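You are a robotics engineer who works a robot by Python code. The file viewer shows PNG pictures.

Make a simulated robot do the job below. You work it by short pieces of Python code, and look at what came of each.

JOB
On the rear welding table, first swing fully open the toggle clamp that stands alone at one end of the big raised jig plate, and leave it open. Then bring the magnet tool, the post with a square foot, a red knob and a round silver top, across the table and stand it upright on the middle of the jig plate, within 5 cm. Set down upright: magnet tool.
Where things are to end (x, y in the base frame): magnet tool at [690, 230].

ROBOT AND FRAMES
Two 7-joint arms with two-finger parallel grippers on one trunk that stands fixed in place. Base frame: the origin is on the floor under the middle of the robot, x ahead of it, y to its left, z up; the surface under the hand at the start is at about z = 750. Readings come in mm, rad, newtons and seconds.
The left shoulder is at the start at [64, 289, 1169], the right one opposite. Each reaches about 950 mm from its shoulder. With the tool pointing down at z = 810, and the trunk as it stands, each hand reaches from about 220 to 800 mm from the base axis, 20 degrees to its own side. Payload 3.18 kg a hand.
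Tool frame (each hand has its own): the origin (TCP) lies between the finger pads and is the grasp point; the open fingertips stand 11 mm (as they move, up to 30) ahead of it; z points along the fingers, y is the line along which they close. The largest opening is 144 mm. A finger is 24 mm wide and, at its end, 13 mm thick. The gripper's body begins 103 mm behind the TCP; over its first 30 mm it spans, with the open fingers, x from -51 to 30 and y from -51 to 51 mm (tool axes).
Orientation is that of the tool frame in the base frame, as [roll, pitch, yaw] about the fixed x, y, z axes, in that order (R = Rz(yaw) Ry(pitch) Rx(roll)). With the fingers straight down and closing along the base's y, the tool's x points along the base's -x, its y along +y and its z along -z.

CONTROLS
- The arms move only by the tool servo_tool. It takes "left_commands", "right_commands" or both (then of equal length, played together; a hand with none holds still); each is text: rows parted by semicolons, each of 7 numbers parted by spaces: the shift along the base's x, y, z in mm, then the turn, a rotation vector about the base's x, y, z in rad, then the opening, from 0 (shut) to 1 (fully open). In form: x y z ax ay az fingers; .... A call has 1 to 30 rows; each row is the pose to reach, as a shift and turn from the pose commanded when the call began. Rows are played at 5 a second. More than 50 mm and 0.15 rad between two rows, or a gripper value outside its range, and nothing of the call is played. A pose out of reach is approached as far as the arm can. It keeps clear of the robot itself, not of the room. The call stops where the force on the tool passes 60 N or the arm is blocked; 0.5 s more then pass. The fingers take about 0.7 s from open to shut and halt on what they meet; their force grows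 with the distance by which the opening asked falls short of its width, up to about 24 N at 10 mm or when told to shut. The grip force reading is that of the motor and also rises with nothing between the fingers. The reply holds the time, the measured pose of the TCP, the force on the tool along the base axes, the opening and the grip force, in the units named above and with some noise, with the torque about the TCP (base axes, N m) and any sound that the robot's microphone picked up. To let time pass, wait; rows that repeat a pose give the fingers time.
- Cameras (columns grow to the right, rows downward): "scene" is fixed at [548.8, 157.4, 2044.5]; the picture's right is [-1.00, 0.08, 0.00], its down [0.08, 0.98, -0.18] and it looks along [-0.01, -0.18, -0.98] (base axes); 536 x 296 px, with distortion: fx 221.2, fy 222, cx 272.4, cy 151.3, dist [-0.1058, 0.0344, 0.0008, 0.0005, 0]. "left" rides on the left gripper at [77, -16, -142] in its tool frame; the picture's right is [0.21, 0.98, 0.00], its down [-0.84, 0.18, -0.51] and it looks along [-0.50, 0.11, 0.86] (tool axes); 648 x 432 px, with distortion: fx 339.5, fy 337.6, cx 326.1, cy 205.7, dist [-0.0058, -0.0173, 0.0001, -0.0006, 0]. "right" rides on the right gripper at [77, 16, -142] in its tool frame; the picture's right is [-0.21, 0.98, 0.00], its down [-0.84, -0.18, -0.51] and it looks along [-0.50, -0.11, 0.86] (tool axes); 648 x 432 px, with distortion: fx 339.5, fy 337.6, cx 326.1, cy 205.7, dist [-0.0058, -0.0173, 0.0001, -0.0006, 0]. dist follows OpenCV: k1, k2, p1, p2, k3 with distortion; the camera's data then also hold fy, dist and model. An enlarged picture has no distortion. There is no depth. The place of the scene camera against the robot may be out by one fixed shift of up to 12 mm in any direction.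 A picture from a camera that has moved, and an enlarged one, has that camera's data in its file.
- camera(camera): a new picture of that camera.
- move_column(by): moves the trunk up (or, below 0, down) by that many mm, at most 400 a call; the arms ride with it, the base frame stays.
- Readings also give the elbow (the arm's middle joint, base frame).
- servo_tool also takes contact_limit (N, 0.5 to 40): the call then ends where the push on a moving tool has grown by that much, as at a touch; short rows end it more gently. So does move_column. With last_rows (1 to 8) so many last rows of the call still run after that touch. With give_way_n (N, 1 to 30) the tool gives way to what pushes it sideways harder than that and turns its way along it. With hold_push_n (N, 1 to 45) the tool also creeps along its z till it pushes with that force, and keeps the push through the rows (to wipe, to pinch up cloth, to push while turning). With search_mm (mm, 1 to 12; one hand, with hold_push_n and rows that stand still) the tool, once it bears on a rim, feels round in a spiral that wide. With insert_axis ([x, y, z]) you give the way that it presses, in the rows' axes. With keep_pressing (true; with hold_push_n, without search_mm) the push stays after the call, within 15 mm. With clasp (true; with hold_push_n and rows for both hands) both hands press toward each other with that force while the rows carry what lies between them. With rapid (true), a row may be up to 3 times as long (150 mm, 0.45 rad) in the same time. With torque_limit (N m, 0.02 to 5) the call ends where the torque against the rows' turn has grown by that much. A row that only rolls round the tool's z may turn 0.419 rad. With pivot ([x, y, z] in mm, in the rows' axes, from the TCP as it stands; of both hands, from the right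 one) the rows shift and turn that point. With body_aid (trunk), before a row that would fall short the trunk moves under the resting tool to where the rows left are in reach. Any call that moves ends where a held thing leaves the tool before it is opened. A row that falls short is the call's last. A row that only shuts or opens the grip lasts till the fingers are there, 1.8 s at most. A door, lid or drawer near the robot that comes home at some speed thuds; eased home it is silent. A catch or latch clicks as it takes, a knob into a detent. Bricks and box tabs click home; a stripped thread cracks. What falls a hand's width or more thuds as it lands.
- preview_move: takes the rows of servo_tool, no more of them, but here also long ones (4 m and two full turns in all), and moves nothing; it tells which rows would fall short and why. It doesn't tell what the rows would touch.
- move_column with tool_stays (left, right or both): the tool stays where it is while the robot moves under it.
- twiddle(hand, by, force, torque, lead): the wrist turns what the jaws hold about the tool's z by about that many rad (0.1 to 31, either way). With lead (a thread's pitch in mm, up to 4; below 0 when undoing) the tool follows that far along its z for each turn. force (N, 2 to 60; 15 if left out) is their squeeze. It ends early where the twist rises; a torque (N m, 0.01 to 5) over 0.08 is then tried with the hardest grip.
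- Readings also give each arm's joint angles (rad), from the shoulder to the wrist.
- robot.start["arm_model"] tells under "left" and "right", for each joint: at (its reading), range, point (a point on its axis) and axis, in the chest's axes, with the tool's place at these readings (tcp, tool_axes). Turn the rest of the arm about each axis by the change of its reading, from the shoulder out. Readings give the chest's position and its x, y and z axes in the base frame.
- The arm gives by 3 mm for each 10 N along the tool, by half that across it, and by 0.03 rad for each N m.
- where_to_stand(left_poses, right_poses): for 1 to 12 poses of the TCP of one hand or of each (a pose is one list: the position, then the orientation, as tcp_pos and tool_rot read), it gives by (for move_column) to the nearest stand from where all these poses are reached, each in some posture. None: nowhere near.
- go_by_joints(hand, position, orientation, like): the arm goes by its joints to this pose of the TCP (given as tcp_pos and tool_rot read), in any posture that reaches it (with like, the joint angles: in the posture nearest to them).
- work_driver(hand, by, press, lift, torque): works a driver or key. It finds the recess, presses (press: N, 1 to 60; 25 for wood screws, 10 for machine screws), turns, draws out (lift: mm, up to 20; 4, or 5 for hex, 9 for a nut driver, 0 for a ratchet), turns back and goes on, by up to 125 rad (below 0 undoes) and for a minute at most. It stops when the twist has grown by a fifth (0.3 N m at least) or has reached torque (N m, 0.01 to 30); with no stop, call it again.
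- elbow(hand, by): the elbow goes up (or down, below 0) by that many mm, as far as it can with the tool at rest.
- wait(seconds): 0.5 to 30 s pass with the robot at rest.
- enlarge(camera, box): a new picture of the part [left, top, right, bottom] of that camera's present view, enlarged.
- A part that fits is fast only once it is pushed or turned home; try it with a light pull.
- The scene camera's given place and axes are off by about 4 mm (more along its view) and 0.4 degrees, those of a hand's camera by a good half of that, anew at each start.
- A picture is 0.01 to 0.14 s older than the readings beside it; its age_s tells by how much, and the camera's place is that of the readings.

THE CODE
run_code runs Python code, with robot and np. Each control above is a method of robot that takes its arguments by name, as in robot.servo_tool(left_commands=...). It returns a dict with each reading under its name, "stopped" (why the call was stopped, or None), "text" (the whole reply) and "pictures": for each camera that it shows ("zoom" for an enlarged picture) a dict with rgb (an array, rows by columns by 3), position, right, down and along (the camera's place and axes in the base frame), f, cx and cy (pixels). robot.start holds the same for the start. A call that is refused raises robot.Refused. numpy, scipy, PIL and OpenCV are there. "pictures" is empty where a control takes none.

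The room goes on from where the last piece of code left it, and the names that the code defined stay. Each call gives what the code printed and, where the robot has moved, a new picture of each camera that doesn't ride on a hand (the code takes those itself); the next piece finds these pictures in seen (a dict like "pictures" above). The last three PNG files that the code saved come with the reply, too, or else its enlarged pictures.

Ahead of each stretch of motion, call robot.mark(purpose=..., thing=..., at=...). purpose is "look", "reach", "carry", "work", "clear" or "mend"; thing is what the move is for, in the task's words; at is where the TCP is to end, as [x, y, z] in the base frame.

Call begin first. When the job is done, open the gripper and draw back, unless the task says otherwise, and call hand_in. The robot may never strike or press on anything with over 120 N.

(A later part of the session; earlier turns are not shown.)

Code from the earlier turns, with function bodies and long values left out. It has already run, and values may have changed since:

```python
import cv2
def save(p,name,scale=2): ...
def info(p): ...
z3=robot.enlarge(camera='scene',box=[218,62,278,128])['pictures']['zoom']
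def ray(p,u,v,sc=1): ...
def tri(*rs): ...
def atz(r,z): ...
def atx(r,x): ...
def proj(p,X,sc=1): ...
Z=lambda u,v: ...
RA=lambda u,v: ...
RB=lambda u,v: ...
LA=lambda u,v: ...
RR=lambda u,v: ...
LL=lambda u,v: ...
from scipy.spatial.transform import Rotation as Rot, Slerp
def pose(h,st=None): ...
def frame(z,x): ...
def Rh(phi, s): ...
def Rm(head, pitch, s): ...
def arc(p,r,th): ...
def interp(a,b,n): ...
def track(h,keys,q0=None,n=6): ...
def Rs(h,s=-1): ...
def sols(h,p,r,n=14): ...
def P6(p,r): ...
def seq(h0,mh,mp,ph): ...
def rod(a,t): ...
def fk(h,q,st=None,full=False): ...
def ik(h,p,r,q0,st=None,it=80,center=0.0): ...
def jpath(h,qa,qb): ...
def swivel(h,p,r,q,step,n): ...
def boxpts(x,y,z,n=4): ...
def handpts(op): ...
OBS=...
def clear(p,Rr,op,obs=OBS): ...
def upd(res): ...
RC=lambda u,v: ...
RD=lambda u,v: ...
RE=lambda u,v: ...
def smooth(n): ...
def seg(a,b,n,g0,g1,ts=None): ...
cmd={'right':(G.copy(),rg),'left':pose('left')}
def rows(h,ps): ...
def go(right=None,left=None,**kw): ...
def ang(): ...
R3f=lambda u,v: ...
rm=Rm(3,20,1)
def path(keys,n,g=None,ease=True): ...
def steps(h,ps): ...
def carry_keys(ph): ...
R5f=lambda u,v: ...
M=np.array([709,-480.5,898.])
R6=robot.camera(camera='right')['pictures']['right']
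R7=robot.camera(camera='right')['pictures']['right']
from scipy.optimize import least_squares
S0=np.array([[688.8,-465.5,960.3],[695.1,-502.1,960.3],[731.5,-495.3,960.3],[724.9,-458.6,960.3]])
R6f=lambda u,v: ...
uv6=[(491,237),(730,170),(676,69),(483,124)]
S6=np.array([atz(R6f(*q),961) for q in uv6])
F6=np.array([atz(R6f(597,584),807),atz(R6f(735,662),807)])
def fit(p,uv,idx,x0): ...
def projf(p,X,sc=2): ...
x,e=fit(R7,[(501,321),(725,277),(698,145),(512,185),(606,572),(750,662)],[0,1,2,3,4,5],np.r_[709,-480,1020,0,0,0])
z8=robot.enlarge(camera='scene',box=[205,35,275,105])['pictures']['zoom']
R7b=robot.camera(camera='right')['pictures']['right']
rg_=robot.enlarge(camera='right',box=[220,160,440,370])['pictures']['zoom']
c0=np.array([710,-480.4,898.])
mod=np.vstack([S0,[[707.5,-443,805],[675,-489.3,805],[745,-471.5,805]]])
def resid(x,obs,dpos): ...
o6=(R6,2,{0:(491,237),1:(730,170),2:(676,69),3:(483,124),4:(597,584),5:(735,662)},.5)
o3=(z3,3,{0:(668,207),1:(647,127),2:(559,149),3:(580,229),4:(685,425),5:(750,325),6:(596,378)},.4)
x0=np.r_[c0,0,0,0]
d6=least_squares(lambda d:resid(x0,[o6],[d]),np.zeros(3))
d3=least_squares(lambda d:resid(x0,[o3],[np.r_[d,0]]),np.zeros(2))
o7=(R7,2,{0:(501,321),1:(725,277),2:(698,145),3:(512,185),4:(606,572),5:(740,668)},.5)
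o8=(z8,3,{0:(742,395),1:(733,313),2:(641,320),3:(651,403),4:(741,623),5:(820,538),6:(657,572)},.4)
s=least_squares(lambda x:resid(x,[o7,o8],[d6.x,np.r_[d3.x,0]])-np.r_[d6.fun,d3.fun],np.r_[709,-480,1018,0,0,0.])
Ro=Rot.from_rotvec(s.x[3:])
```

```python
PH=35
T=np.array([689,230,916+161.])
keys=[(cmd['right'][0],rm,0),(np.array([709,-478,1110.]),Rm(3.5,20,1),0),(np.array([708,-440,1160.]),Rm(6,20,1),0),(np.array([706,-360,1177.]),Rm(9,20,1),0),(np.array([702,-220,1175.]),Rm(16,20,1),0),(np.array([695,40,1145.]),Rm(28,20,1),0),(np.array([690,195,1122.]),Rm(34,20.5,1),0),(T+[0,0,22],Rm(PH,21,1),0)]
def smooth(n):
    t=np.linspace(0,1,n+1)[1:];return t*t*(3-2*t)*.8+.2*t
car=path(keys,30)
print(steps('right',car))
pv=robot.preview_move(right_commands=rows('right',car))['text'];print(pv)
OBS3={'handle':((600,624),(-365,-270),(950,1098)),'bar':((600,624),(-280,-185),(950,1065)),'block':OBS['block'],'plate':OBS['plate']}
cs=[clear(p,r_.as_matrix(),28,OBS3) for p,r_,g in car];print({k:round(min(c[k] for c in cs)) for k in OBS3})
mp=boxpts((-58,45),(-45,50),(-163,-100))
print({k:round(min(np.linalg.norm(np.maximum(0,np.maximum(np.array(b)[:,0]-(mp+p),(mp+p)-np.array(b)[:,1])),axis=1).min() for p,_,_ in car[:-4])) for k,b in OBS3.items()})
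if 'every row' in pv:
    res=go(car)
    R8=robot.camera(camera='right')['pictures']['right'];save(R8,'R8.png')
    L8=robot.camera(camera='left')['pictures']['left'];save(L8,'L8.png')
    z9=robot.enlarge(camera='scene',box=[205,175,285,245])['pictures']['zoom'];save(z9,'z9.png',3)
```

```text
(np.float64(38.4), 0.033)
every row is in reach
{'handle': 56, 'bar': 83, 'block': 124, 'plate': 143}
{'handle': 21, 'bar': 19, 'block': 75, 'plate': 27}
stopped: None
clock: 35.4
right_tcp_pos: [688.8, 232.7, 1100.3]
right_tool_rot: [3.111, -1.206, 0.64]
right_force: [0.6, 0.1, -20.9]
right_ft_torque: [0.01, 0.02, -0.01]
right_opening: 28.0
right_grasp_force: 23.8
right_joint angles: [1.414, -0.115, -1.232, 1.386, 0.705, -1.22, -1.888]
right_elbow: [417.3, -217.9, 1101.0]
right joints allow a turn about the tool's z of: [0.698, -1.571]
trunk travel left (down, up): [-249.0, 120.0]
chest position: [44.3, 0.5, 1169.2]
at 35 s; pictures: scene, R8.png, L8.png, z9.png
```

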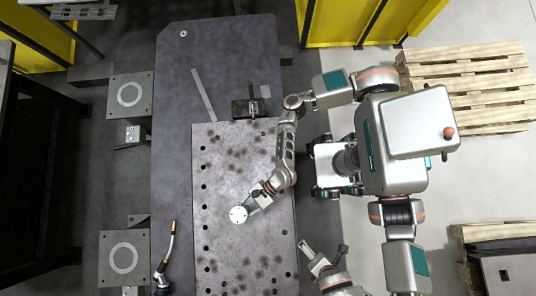

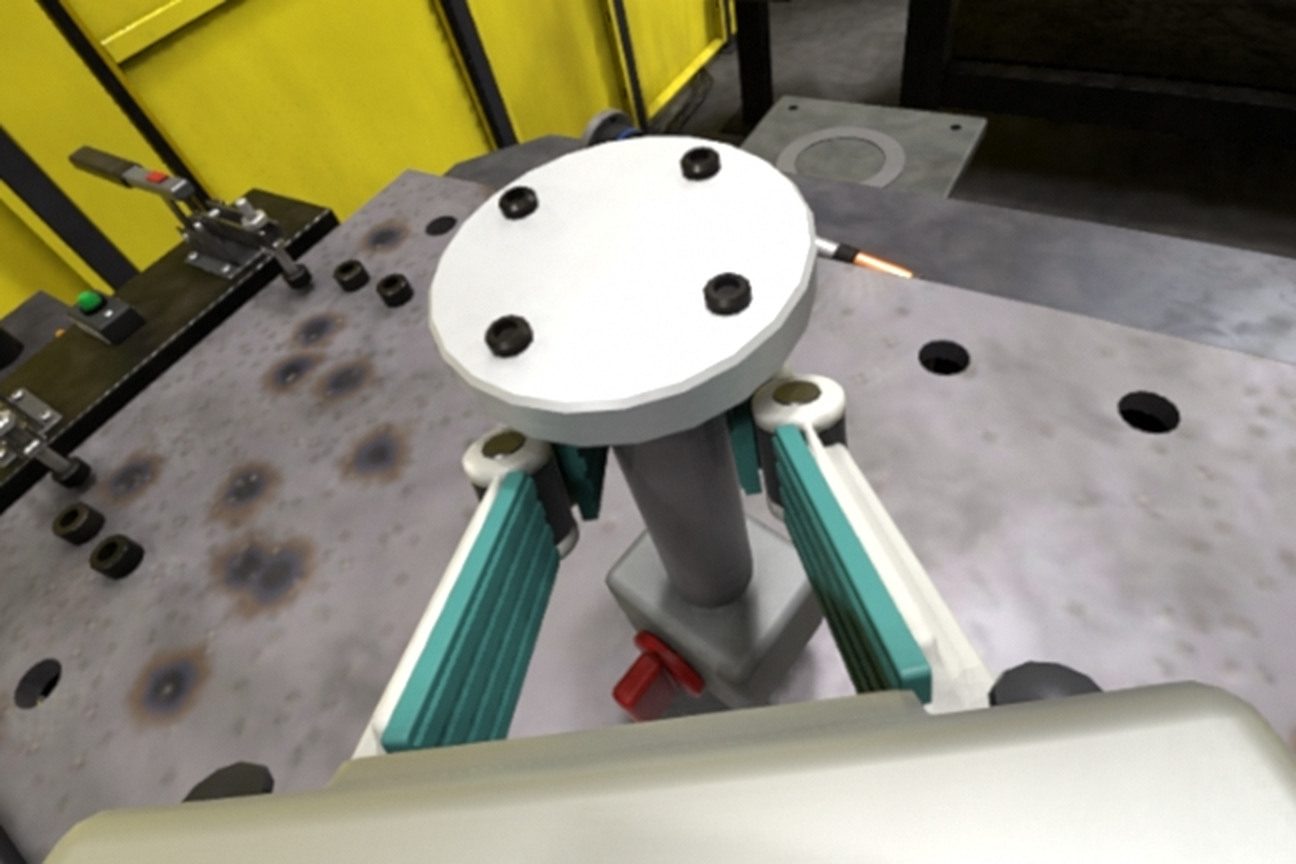

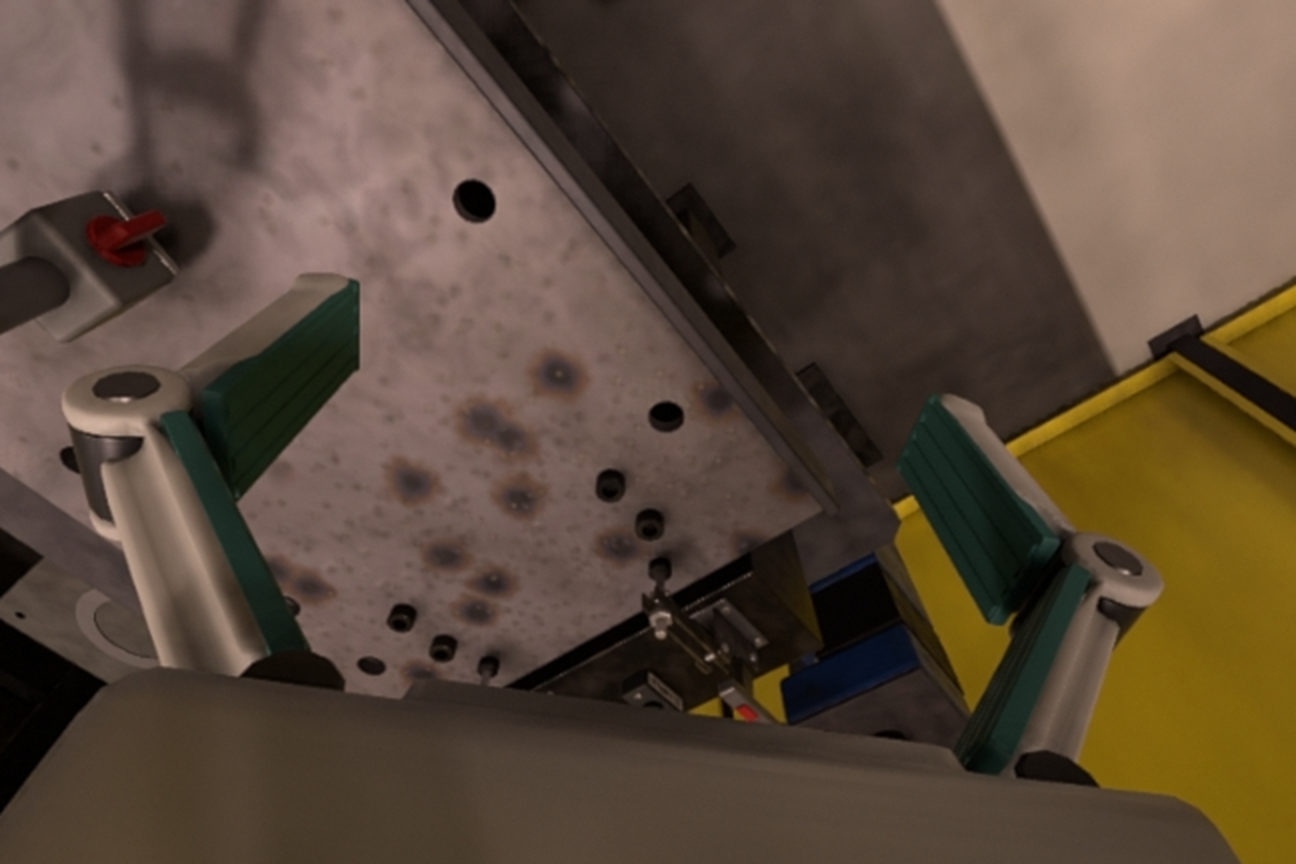

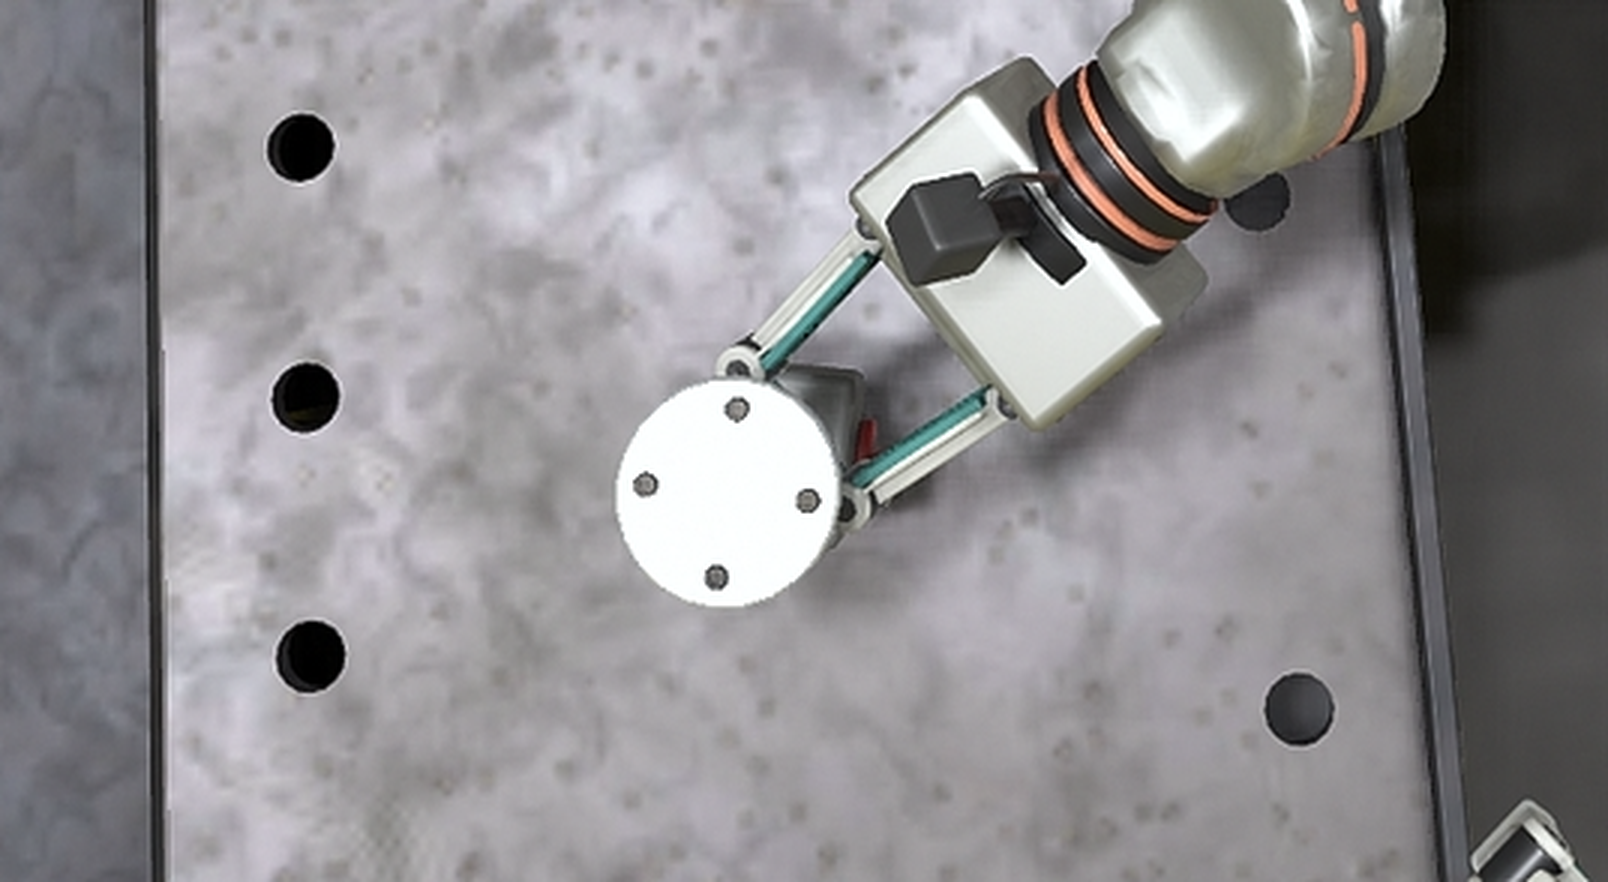

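```python
p1=cmd['right'][0]
ds=np.r_[4,8,12,15,17.5,np.arange(19.5,37,1.5)]
dn=[(np.array([689,229,p1[2]-d]),Rm(PH,21+1.5*min(1,d/15),1),0) for d in ds]
res=go(dn,contact_limit=17)
R9=robot.camera(camera='right')['pictures']['right'];save(R9,'R9.png')
lc=robot.enlarge(camera='left',box=[0,70,150,190])['pictures']['zoom'];save(lc,'lc.png')
```

```text
stopped: stopped in row 10 (right hand): the force on the tool changed by as much as was asked; the commanded pose now lies on the row's line, as far along as the tool got
clock: 38.0
right_tcp_pos: [687.5, 230.1, 1085.0]
right_tool_rot: [3.106, -1.179, 0.646]
right_force: [1.2, 0.8, -12.4]
right_ft_torque: [0.05, -0.13, 0.06]
right_opening: 28.0
right_grasp_force: 24.1
right_joint angles: [1.401, -0.113, -1.246, 1.381, 0.716, -1.218, -1.894]
right_elbow: [414.7, -221.1, 1092.8]
right joints allow a turn about the tool's z of: [0.698, -1.571]
trunk travel left (down, up): [-250.0, 120.0]
chest position: [44.4, -0.2, 1169.1]
stopped in row 10 (right hand): the force on the tool changed by as much as was asked; the commanded pose now lies on the row's line, as far along as the tool got
at 38 s; pictures: scene, R9.png, lc.png
```

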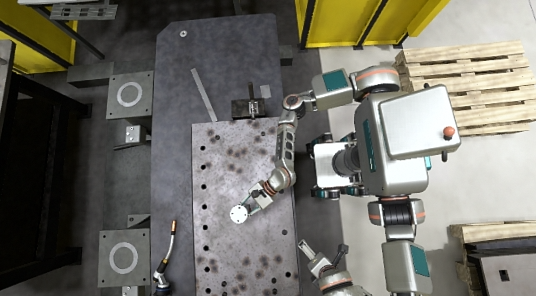

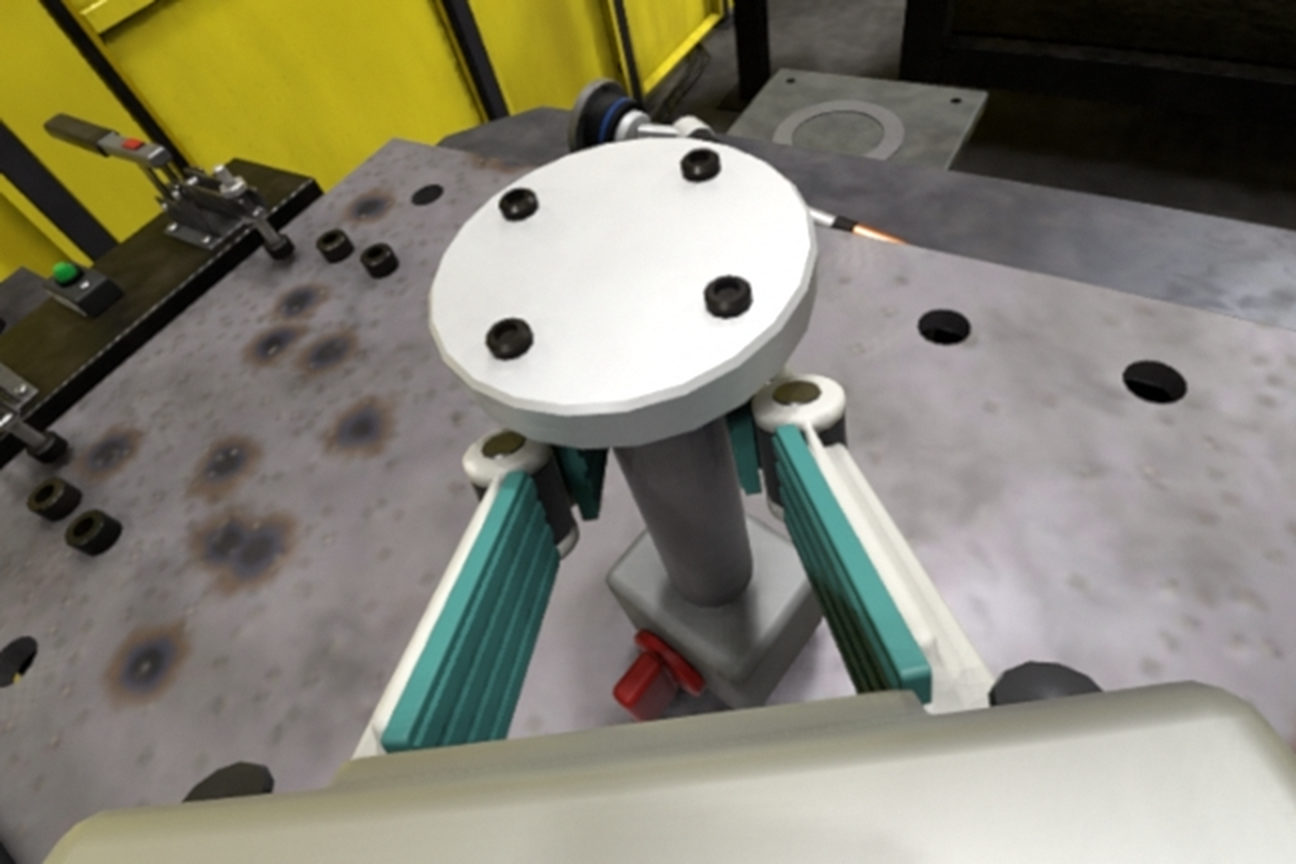

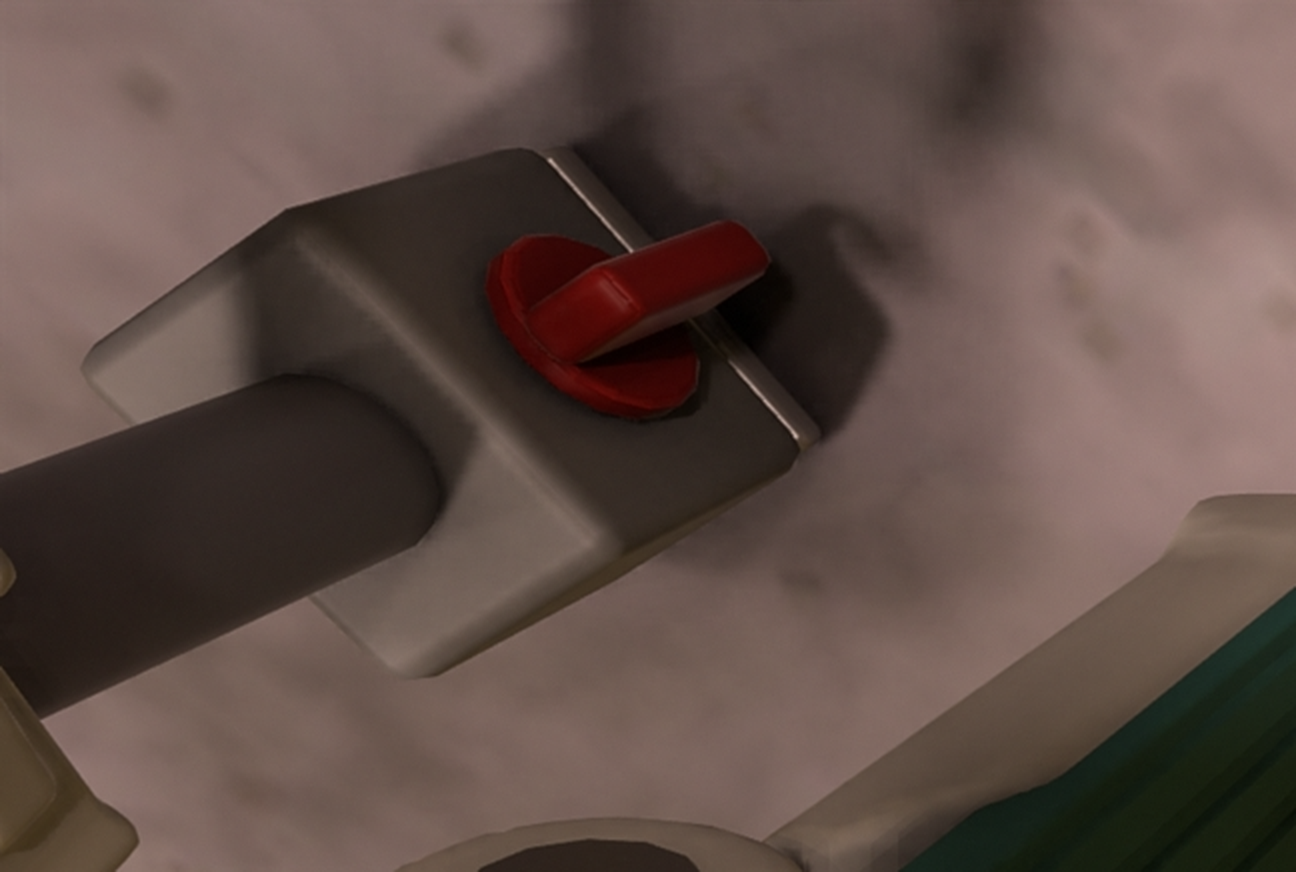

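```python
p1,r1=cmd['right'];zz=r1.apply([0,0,1]);p2=p1+[0,0,-2.5]
E=p2-155*zz
rel=[(p1+[0,0,-1.3],r1,0),(p2,r1,0)]
back=[(p2,r1,.26),(p2,r1,.68)]+seg((p2,r1),(E,r1),8,.68,1.0)
pv=robot.preview_move(right_commands=rows('right',rel+back))['text'];print(pv)
if 'every row' in pv:
    res=go(rel)
    if abs(res['right_force'][2])<8:
        robot.mark(purpose='clear',thing='magnet tool',at=E.round().tolist())
        res=go(back)
    R10=robot.camera(camera='right')['pictures']['right'];save(R10,'R10.png')
    z10=robot.enlarge(camera='scene',box=[205,175,285,245])['pictures']['zoom'];save(z10,'z10.png',2)
    z11=robot.enlarge(camera='scene',box=[228,68,288,128])['pictures']['zoom'];save(z11,'z11.png',2)
```

```text
every row is in reach
stopped: None
clock: 38.6
right_tcp_pos: [687.0, 230.2, 1085.1]
right_tool_rot: [3.1, -1.182, 0.65]
right_force: [2.0, 1.3, -8.4]
right_ft_torque: [0.0, -0.06, 0.06]
right_opening: 28.0
right_grasp_force: 23.7
right_joint angles: [1.401, -0.113, -1.246, 1.382, 0.712, -1.218, -1.892]
right_elbow: [414.7, -221.1, 1092.8]
right joints allow a turn about the tool's z of: [0.524, -1.571]
trunk travel left (down, up): [-250.0, 120.0]
chest position: [44.2, -0.3, 1169.4]
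at 39 s; pictures: scene, R10.png, z10.png, z11.png
```

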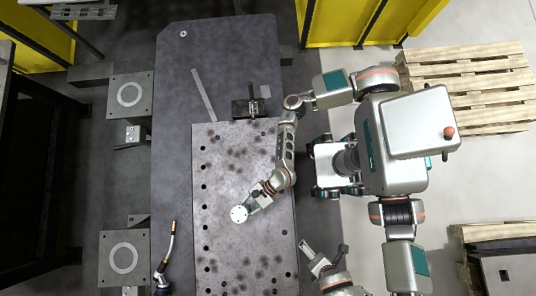

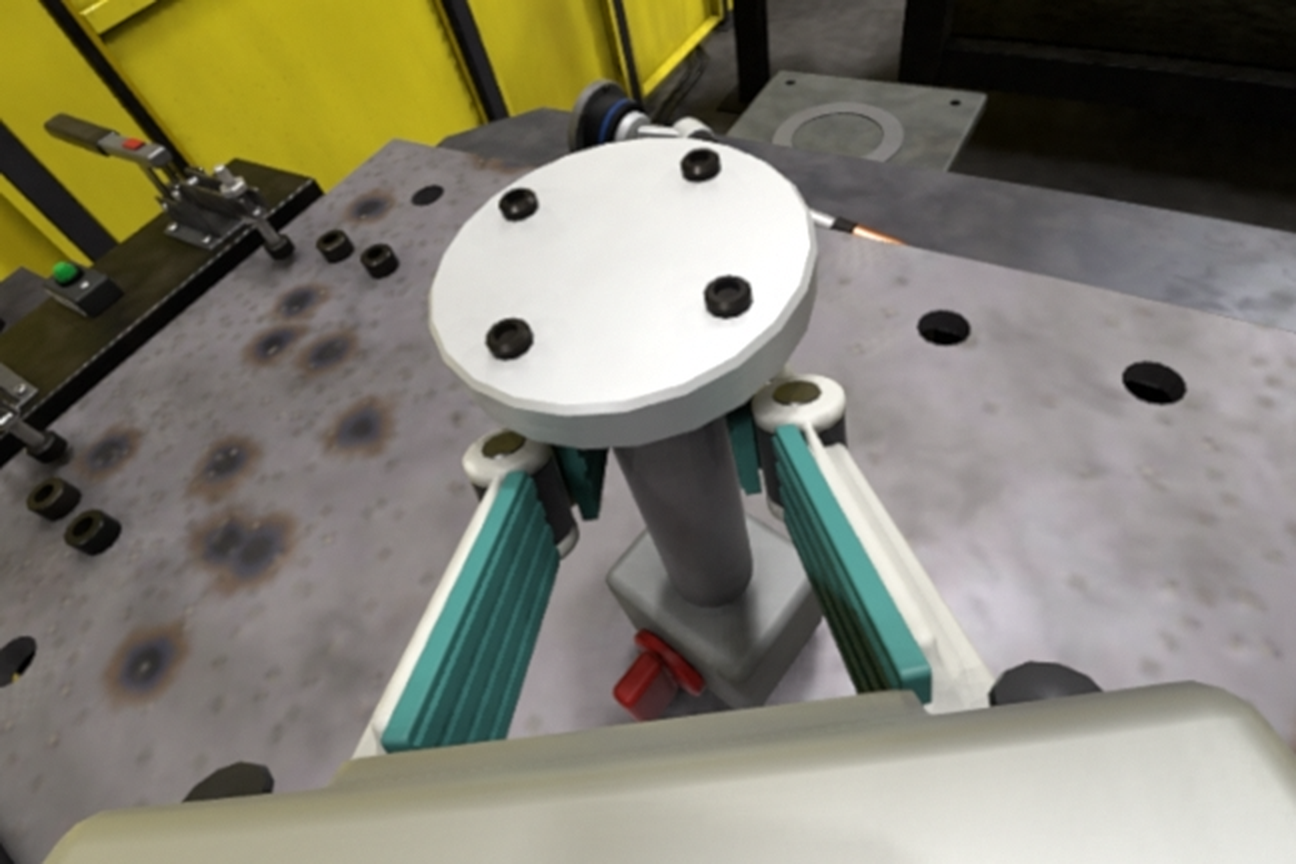

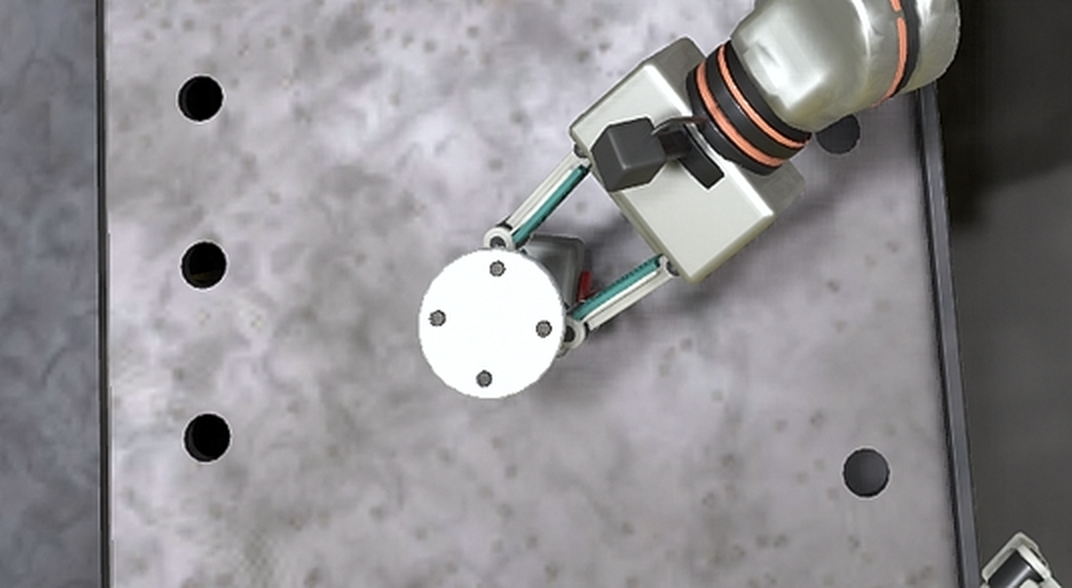

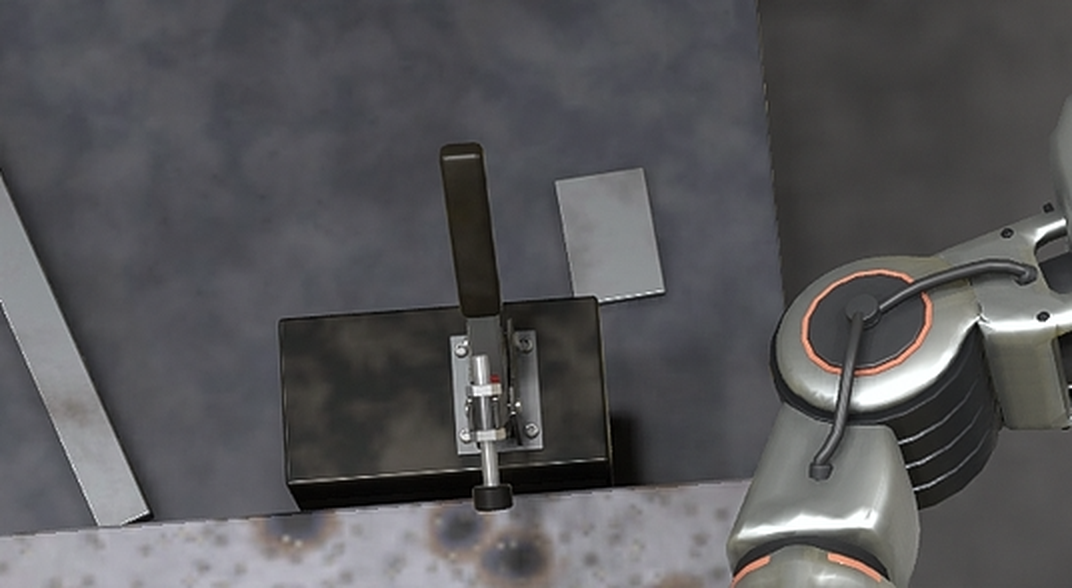

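```python
p1,r1=cmd['right'];p2=p1+[0,0,-3.5];E=p2-155*zz
back=[(p2,r1,0),(p2,r1,.26),(p2,r1,.68)]+seg((p2,r1),(E,r1),8,.68,1.0)
robot.mark(purpose='clear',thing='magnet tool',at=E.round().tolist())
res=go(back)
R10=robot.camera(camera='right')['pictures']['right'];save(R10,'R10.png')
z10=robot.enlarge(camera='scene',box=[205,175,285,245])['pictures']['zoom'];save(z10,'z10.png',2)
z11=robot.enlarge(camera='scene',box=[228,68,288,128])['pictures']['zoom'];save(z11,'z11.png',2)
```

```text
stopped: None
clock: 42.6
right_tcp_pos: [569.7, 149.9, 1134.1]
right_tool_rot: [3.097, -1.177, 0.656]
right_force: [0.0, 0.9, -0.7]
right_ft_torque: [-0.02, -0.03, 0.0]
right_opening: 143.9
right_grasp_force: 0.1
right_joint angles: [1.379, 0.068, -1.155, 1.955, 0.941, -1.726, -1.63]
right_elbow: [421.4, -284.5, 1085.5]
right joints allow a turn about the tool's z of: [1.222, -2.094]
trunk travel left (down, up): [-250.0, 120.0]
chest position: [43.6, 0.7, 1168.9]
at 43 s; pictures: scene, R10.png, z10.png, z11.png
```

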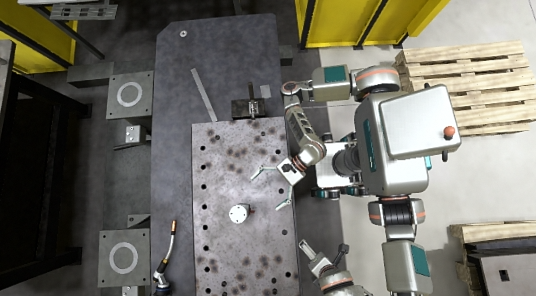

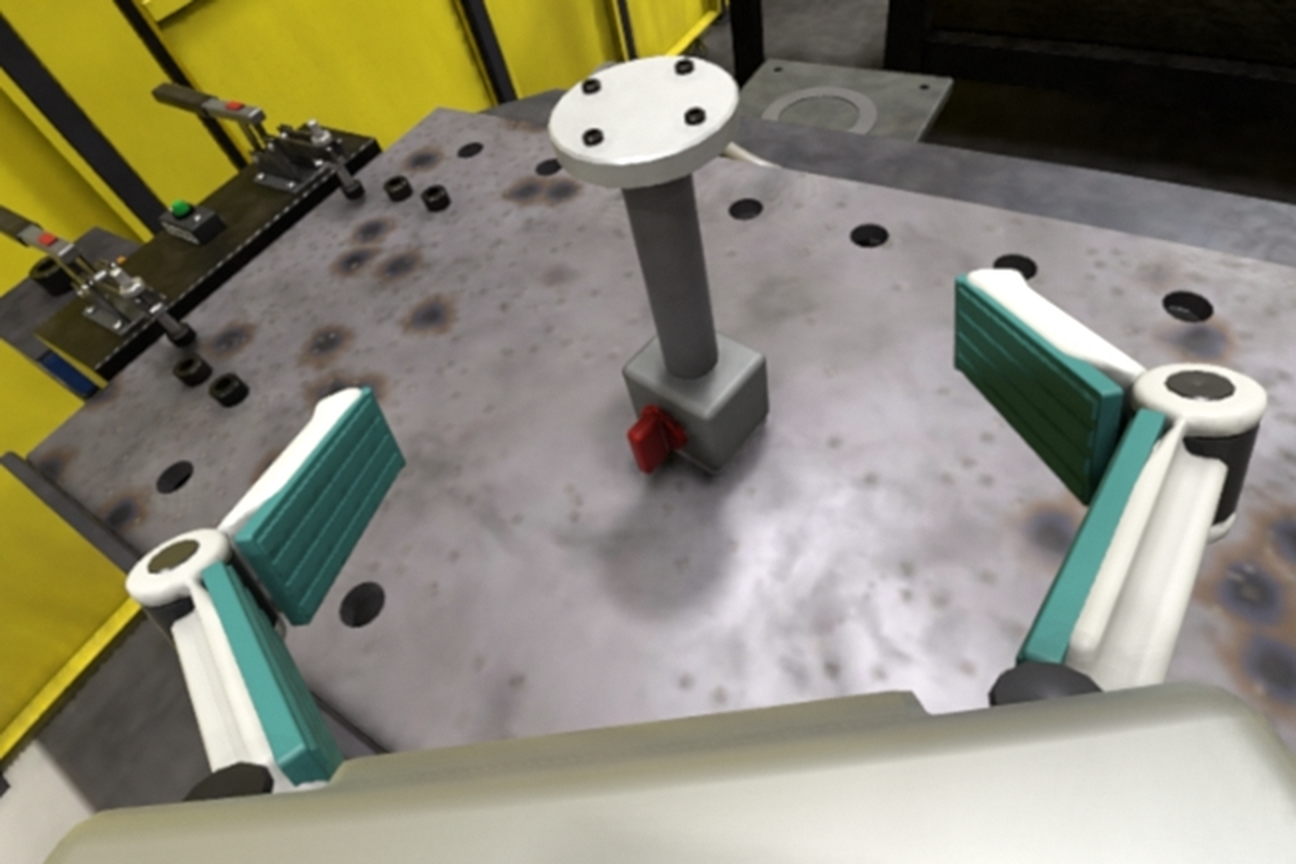

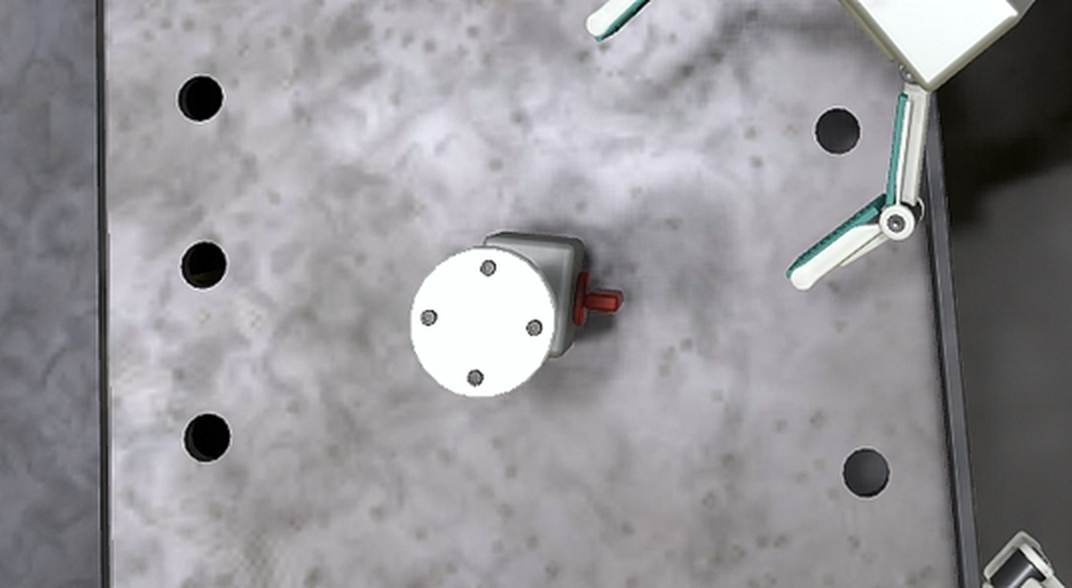

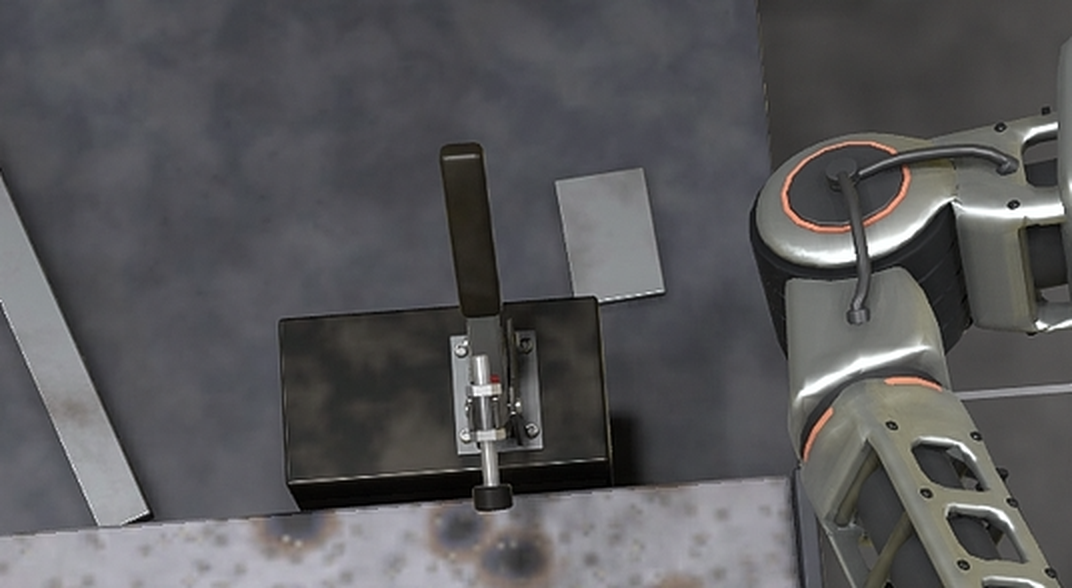

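```python
A=lambda u,v:ray(R10,u,v,2);B=lambda u,v:ray(z10,u,v,2)
sc=[tri(A(593,134),B(475,377)),tri(A(695,114),B(534,327)),tri(A(684,65),B(488,267)),tri(A(592,84),B(429,317))]
sc2=[tri(A(593,134),B(534,327)),tri(A(695,114),B(488,267)),tri(A(684,65),B(429,317)),tri(A(592,84),B(475,377))]
for s_ in (sc,sc2): print(s_,np.mean([a[0] for a in s_],0))
print('post foot',atz(A(689,361),975))
```

```text
[(array([ 704.5,  266.4, 1102.7]), [0.7, 0.7]), (array([ 682. ,  224.1, 1127.1]), [21.1, 21.1]), (array([ 689.9,  208.4, 1146.2]), [2.2, 2.2]), (array([ 710.2,  244.2, 1130.5]), [16.1, 16.1])] [ 696.65   235.775 1126.625]
[(array([ 672.1,  240.6, 1125.9]), [1.9, 1.9]), (array([ 693.2,  209.3, 1125.9]), [2.6, 2.6]), (array([ 723.6,  230.7, 1126.4]), [2.6, 2.6]), (array([ 702.5,  261.6, 1126.4]), [2.1, 2.1])] [ 697.85  235.55 1126.15]
post foot [693.4 232.4 975. ]
at 43 s; pictures: none, as the robot has not moved
```

Request:
hand_in()

```text
Handed in.
```

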